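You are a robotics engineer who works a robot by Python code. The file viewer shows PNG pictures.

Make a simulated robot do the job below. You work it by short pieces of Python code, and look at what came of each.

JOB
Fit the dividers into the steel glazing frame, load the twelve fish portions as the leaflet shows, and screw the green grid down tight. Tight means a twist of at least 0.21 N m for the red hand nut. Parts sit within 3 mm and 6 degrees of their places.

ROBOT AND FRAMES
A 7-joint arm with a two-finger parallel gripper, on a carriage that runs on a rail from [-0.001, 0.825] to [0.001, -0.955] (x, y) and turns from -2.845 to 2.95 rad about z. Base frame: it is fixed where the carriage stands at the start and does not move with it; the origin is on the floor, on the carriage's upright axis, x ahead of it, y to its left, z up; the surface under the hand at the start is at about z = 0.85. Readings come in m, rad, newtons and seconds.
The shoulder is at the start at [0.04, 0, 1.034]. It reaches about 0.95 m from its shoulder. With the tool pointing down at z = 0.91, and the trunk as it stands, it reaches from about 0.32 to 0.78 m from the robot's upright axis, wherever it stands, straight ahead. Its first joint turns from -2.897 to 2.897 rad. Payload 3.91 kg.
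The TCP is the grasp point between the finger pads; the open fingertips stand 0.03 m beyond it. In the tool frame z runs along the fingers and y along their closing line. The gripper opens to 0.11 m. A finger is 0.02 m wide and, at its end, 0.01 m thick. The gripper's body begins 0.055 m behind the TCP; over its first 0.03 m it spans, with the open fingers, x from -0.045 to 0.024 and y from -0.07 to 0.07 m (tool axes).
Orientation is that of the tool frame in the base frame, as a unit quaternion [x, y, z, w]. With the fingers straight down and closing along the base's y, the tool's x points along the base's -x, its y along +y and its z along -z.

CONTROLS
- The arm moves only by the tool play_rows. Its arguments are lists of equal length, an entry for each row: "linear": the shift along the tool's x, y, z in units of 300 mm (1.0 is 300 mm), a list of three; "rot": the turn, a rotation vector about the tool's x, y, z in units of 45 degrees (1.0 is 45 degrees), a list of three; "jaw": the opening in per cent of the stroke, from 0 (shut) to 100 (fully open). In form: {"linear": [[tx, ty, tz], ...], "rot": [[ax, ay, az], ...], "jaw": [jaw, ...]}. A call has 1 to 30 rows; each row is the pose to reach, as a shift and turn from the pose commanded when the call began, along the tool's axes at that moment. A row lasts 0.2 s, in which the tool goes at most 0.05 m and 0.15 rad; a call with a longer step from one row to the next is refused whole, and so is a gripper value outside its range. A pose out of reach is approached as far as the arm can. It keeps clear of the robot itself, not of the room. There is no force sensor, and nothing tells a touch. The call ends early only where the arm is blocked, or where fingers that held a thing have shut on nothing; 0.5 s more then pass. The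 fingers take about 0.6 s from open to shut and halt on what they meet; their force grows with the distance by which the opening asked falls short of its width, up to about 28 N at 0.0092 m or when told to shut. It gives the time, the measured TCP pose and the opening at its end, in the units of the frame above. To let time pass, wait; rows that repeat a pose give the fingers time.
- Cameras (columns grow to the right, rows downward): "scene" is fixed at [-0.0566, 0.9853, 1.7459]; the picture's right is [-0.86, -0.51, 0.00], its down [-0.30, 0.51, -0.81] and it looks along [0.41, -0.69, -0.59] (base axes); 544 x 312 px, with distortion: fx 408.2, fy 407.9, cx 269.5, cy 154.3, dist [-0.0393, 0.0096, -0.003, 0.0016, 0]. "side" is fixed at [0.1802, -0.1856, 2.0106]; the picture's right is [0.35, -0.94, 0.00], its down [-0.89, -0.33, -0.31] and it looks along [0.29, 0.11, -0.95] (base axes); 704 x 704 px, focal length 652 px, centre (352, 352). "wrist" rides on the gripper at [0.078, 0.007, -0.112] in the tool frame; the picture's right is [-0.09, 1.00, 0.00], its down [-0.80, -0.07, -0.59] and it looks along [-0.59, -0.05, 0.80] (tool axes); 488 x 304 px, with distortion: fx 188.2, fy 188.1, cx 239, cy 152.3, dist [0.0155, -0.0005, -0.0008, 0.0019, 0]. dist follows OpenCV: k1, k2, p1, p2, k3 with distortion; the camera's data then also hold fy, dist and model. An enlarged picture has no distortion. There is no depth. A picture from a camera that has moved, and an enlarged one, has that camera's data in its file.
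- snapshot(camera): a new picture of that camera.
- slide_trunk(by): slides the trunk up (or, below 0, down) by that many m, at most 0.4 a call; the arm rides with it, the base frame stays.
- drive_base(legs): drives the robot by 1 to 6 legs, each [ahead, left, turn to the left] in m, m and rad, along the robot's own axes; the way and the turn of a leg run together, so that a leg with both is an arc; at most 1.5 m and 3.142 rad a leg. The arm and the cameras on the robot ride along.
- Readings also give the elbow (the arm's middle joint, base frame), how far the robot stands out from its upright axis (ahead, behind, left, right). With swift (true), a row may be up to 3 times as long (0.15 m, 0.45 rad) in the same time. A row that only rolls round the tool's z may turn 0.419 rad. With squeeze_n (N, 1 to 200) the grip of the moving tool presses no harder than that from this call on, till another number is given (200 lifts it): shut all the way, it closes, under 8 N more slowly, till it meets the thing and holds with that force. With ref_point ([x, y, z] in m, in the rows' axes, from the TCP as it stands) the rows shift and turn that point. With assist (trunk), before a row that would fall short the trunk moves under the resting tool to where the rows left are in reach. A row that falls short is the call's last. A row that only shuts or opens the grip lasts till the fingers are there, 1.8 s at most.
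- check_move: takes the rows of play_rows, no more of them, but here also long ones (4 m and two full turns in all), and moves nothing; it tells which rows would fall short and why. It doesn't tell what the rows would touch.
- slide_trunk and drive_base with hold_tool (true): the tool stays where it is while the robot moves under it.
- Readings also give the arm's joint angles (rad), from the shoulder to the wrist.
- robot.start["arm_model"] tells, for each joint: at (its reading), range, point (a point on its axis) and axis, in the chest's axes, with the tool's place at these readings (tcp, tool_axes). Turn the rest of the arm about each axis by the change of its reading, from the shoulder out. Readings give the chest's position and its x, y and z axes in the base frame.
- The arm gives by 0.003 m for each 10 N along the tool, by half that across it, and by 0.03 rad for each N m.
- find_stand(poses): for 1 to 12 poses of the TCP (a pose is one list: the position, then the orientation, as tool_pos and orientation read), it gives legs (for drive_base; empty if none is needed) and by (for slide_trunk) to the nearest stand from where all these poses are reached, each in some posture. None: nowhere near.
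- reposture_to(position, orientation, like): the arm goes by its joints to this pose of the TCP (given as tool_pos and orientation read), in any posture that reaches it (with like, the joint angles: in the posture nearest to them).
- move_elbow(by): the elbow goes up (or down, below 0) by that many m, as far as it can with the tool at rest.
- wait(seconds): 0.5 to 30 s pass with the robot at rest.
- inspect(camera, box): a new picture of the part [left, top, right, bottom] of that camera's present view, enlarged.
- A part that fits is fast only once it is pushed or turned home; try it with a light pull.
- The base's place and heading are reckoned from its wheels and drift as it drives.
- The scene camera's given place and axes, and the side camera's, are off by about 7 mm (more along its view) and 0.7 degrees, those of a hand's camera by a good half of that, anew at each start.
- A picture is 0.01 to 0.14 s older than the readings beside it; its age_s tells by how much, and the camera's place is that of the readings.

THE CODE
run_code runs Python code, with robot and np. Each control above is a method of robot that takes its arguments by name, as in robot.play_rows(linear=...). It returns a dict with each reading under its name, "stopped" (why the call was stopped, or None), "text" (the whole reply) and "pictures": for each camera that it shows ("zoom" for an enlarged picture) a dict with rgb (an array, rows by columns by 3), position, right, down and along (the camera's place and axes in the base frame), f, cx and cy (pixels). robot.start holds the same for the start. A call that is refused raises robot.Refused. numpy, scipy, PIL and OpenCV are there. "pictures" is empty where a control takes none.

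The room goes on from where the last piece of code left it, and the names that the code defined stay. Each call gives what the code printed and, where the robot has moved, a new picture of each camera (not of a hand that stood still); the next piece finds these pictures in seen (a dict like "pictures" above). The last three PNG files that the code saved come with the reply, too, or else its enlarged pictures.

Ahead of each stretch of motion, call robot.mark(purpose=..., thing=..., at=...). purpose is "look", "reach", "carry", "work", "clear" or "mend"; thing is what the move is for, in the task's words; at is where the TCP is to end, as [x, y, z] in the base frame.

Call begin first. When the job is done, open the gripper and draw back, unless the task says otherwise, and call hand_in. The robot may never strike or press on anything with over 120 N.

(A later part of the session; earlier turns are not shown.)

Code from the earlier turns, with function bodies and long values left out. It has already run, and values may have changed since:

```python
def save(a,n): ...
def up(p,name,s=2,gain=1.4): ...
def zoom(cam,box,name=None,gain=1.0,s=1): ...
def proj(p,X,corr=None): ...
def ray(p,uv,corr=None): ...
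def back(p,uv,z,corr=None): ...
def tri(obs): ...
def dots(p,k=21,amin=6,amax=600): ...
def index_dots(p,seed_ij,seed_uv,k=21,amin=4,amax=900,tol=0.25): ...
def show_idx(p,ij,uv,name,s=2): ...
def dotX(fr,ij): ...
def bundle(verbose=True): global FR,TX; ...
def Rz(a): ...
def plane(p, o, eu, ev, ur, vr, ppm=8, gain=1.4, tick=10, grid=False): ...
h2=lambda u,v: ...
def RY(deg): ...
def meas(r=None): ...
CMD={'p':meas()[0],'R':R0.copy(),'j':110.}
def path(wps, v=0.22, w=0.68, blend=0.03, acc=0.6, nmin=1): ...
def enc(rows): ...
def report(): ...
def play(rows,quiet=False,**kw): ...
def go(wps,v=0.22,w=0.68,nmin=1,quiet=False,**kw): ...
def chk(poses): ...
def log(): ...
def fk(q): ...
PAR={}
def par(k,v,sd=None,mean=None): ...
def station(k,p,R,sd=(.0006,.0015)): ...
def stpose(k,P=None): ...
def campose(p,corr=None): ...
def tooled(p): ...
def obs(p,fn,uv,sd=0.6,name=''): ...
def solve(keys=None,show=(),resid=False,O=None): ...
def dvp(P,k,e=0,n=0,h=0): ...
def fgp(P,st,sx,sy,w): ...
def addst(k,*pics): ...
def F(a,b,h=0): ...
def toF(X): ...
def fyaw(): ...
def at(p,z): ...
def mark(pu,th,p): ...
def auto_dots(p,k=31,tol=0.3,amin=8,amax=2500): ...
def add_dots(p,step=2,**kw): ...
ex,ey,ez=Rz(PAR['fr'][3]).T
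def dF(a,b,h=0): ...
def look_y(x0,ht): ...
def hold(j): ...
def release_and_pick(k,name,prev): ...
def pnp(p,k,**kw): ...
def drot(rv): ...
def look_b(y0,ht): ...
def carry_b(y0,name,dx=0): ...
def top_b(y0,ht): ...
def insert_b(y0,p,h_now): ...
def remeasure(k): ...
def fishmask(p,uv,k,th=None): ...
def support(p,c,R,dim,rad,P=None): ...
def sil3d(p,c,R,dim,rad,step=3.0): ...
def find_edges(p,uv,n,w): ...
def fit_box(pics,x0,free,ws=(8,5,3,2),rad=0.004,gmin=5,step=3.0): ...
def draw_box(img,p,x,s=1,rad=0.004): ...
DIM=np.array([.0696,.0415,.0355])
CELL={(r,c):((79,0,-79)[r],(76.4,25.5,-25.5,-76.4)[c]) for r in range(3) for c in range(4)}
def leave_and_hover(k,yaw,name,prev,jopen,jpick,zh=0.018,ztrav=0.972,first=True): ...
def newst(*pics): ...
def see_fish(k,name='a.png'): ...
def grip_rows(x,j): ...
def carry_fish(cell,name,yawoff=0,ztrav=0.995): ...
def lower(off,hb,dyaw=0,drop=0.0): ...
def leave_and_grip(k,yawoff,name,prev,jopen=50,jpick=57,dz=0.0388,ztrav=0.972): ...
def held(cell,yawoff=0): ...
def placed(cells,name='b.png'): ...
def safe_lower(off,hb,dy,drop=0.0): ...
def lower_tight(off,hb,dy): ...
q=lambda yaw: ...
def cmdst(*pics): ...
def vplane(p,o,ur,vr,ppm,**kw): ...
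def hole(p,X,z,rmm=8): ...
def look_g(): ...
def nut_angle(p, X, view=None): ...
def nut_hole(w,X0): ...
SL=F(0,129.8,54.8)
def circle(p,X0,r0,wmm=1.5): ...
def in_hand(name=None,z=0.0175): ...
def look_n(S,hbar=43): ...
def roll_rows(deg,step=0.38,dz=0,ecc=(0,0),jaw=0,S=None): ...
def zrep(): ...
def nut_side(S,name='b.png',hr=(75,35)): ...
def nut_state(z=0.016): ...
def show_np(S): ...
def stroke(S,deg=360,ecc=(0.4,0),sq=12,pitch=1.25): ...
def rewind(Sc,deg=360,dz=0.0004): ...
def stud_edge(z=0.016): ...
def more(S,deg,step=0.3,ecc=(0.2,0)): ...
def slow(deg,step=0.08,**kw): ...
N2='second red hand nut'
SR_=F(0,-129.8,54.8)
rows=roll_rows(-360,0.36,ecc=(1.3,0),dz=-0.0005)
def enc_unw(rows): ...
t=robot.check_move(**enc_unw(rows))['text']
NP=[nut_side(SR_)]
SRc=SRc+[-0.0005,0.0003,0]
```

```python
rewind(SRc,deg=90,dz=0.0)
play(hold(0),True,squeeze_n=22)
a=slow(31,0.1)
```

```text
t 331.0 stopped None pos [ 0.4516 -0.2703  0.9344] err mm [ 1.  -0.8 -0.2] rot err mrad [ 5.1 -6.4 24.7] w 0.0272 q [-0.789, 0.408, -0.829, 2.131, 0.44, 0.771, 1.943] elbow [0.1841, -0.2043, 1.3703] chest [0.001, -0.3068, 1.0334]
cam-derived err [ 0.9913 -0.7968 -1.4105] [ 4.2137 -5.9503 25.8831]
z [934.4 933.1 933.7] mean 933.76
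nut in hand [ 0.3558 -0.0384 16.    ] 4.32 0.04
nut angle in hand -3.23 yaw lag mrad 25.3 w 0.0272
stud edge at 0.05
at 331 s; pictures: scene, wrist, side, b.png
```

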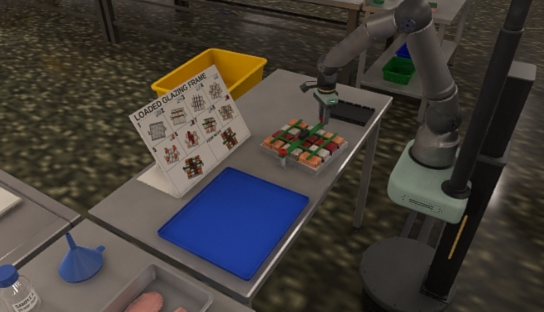

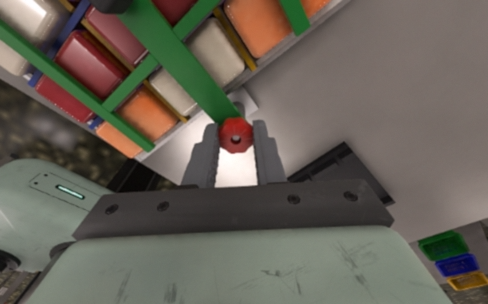

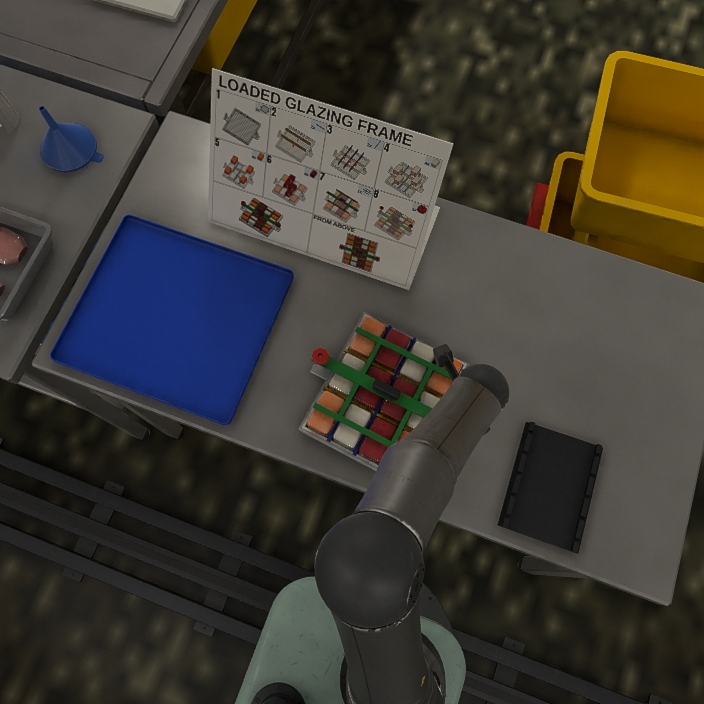

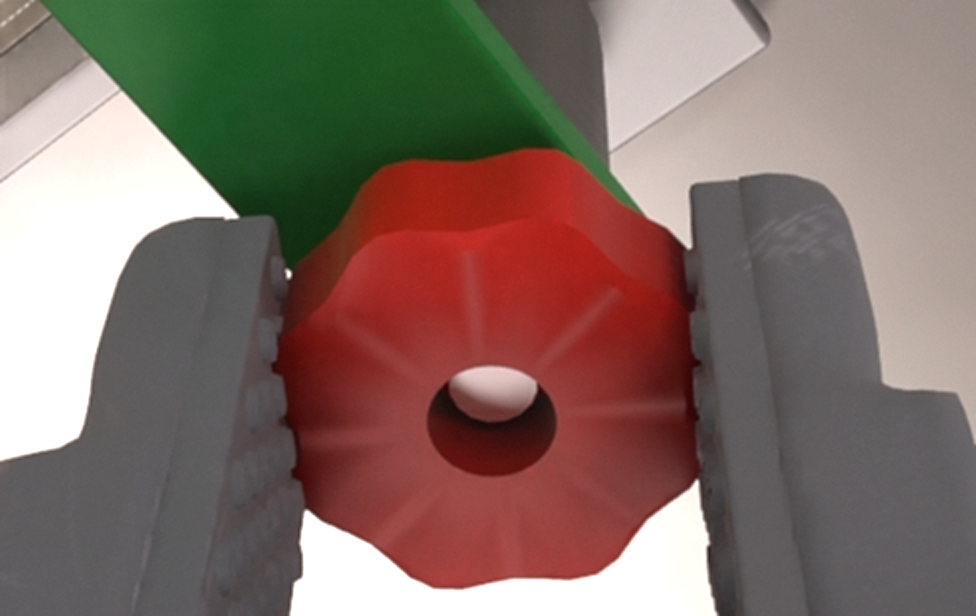

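```python
p0=CMD['p'].copy(); pe=np.array([0.42,-0.40,1.07])
mark('clear',N2,pe)
play(hold(44),True)
go([(at(p0,0.96),None,44,0.12),(at(p0,0.99),None,60),(pe,None,110)])
a=zoom('side',[292,303,478,489]); s=zoom('scene',[255,108,358,178],'b.png',1.5,2)
o=plane(a,F(0,0,34.3),-ey,ex,(-152,152),(128,-128),4,gain=1.5,tick=0); save(o,'a.png')
sl=zoom('side',[265,305,382,422]); sr=zoom('side',[392,372,509,489])
for p,sg_ in ((sl,1),(sr,-1)):
    c=circle(p,F(0,sg_*129.8,60.5),4.3,0.8); print('nut',sg_,toF(c[0]),c[1:],nut_angle(p,c[0]-[0,0,.001])[0])
save(np.hstack([vplane(nut_side(S),at(S,PAR['fr'][2]),(-25,25),(75,20),12,tick=5,grid=True,gain=1.7) for S in (SL,SR_)]),'c.png')
for cell in CELL:
    x,r=fit_box([a,s],np.r_[F(*CELL[cell],17.75),PAR['fr'][3],DIM],[0,1,3],(3,2,2)); print(cell,(toF(x[:3])[:2]-CELL[cell]).round(1),round(np.degrees(x[3])-fyaw(),1))
```

```text
t 333.6 stopped None pos [ 0.4208 -0.4014  1.0693] err mm [ 0.8 -1.4 -0.7] rot err mrad [ 3.5 -2.8  5. ] w 0.1101 q [-0.784, 0.11, -1.098, 2.011, 0.117, 1.082, 1.92] elbow [0.1055, -0.2891, 1.4087] chest [-0.0002, -0.3059, 1.0341]
nut 1 [ -0.277  129.8865  60.5   ] (np.float64(4.320121377584454), np.float64(0.030310221607267707)) 2.866360980688089
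nut -1 [  -0.1053 -130.0142   60.5   ] (np.float64(4.319021852123659), np.float64(0.03976690587868337)) 6.855897548394161
(0, 0) [-0.4  0.3] -0.1
(0, 1) [-0.7  0.6] -0.0
(0, 2) [-0.3  0.5] -0.4
(0, 3) [-1. -0.] -0.1
(1, 0) [-0.3 -0.2] 0.0
(1, 1) [ 0.6 -0.7] 0.3
(1, 2) [0.2 0.2] 0.3
(1, 3) [ 1.9 -0.1] 0.1
(2, 0) [0.  0.4] 0.3
(2, 1) [ 0.1 -0.3] -0.1
(2, 2) [-0.5  0.3] 0.8
(2, 3) [0.3 0. ] -0.1
at 334 s; pictures: scene, wrist, side, b.png, a.png, c.png
```

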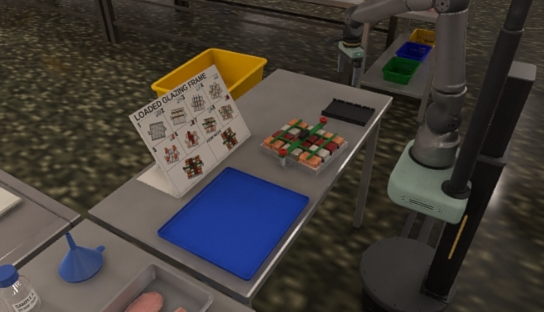

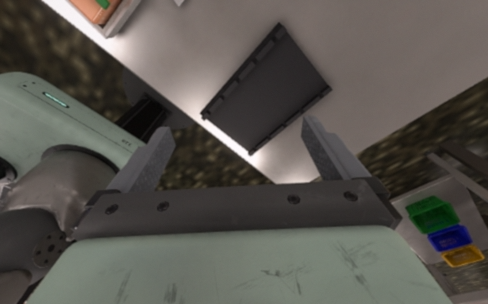

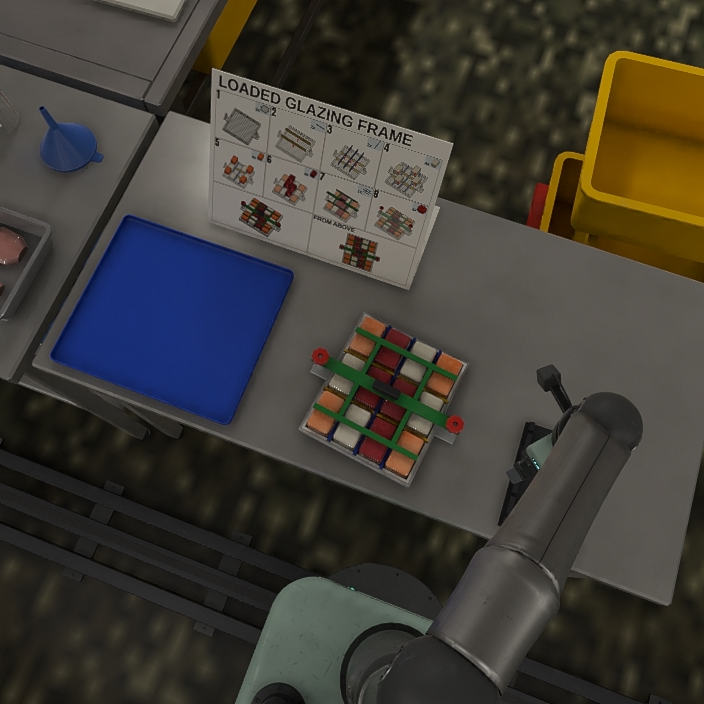

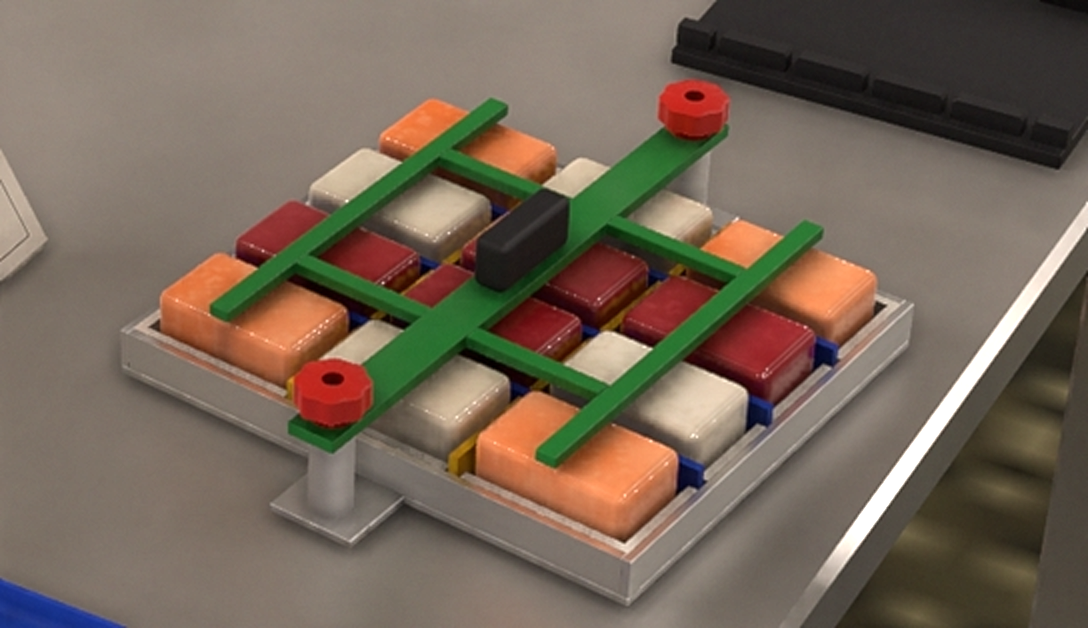

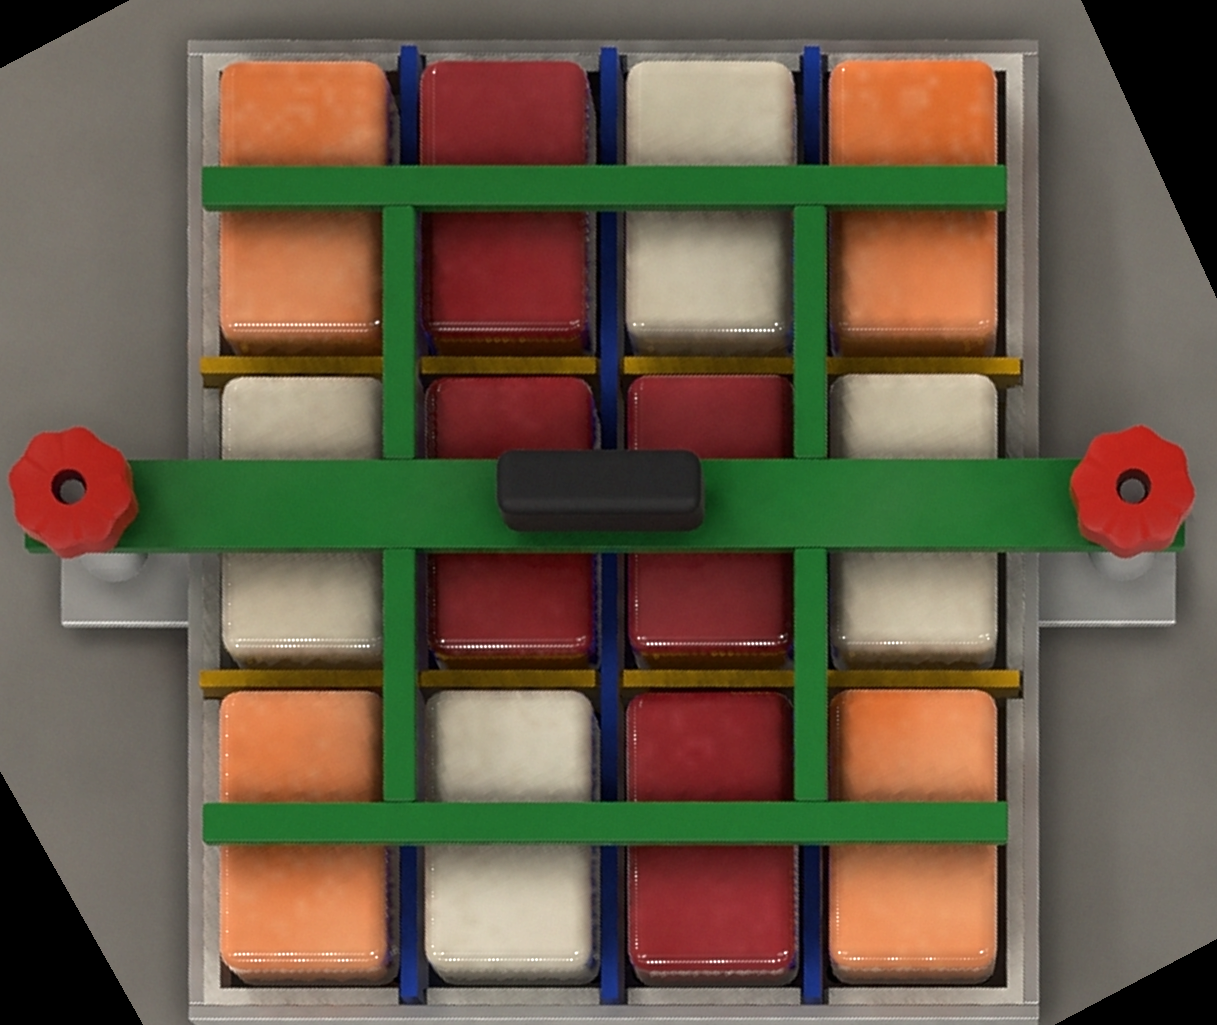

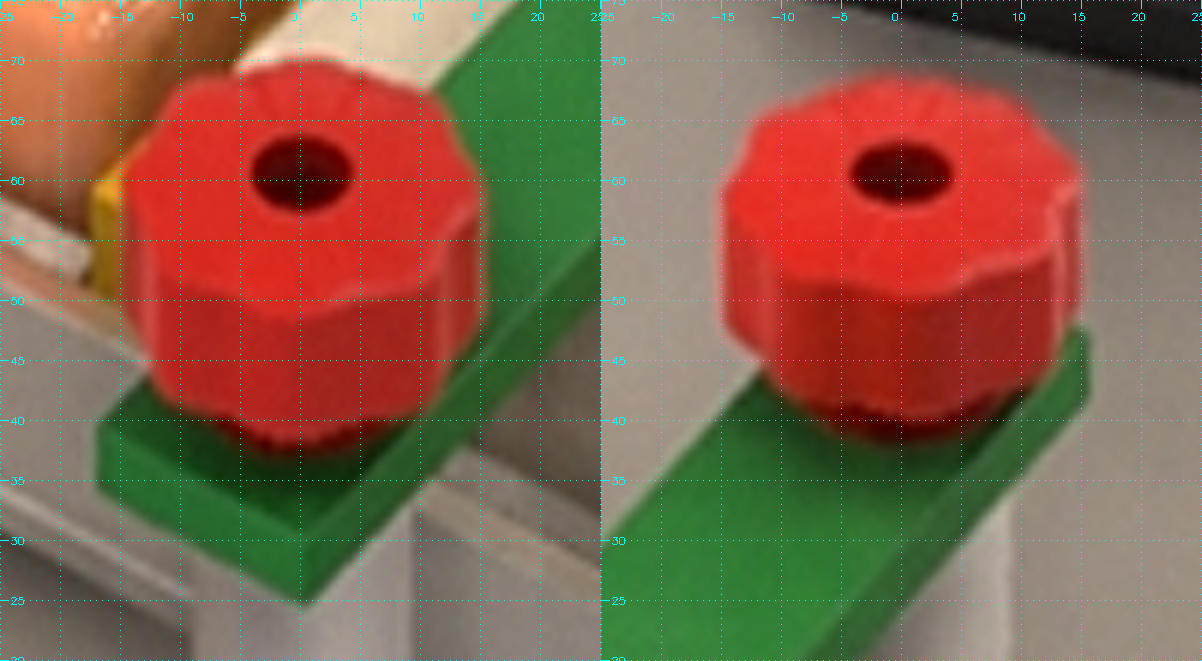

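Request:
hand_in()

```text
Handed in.
```

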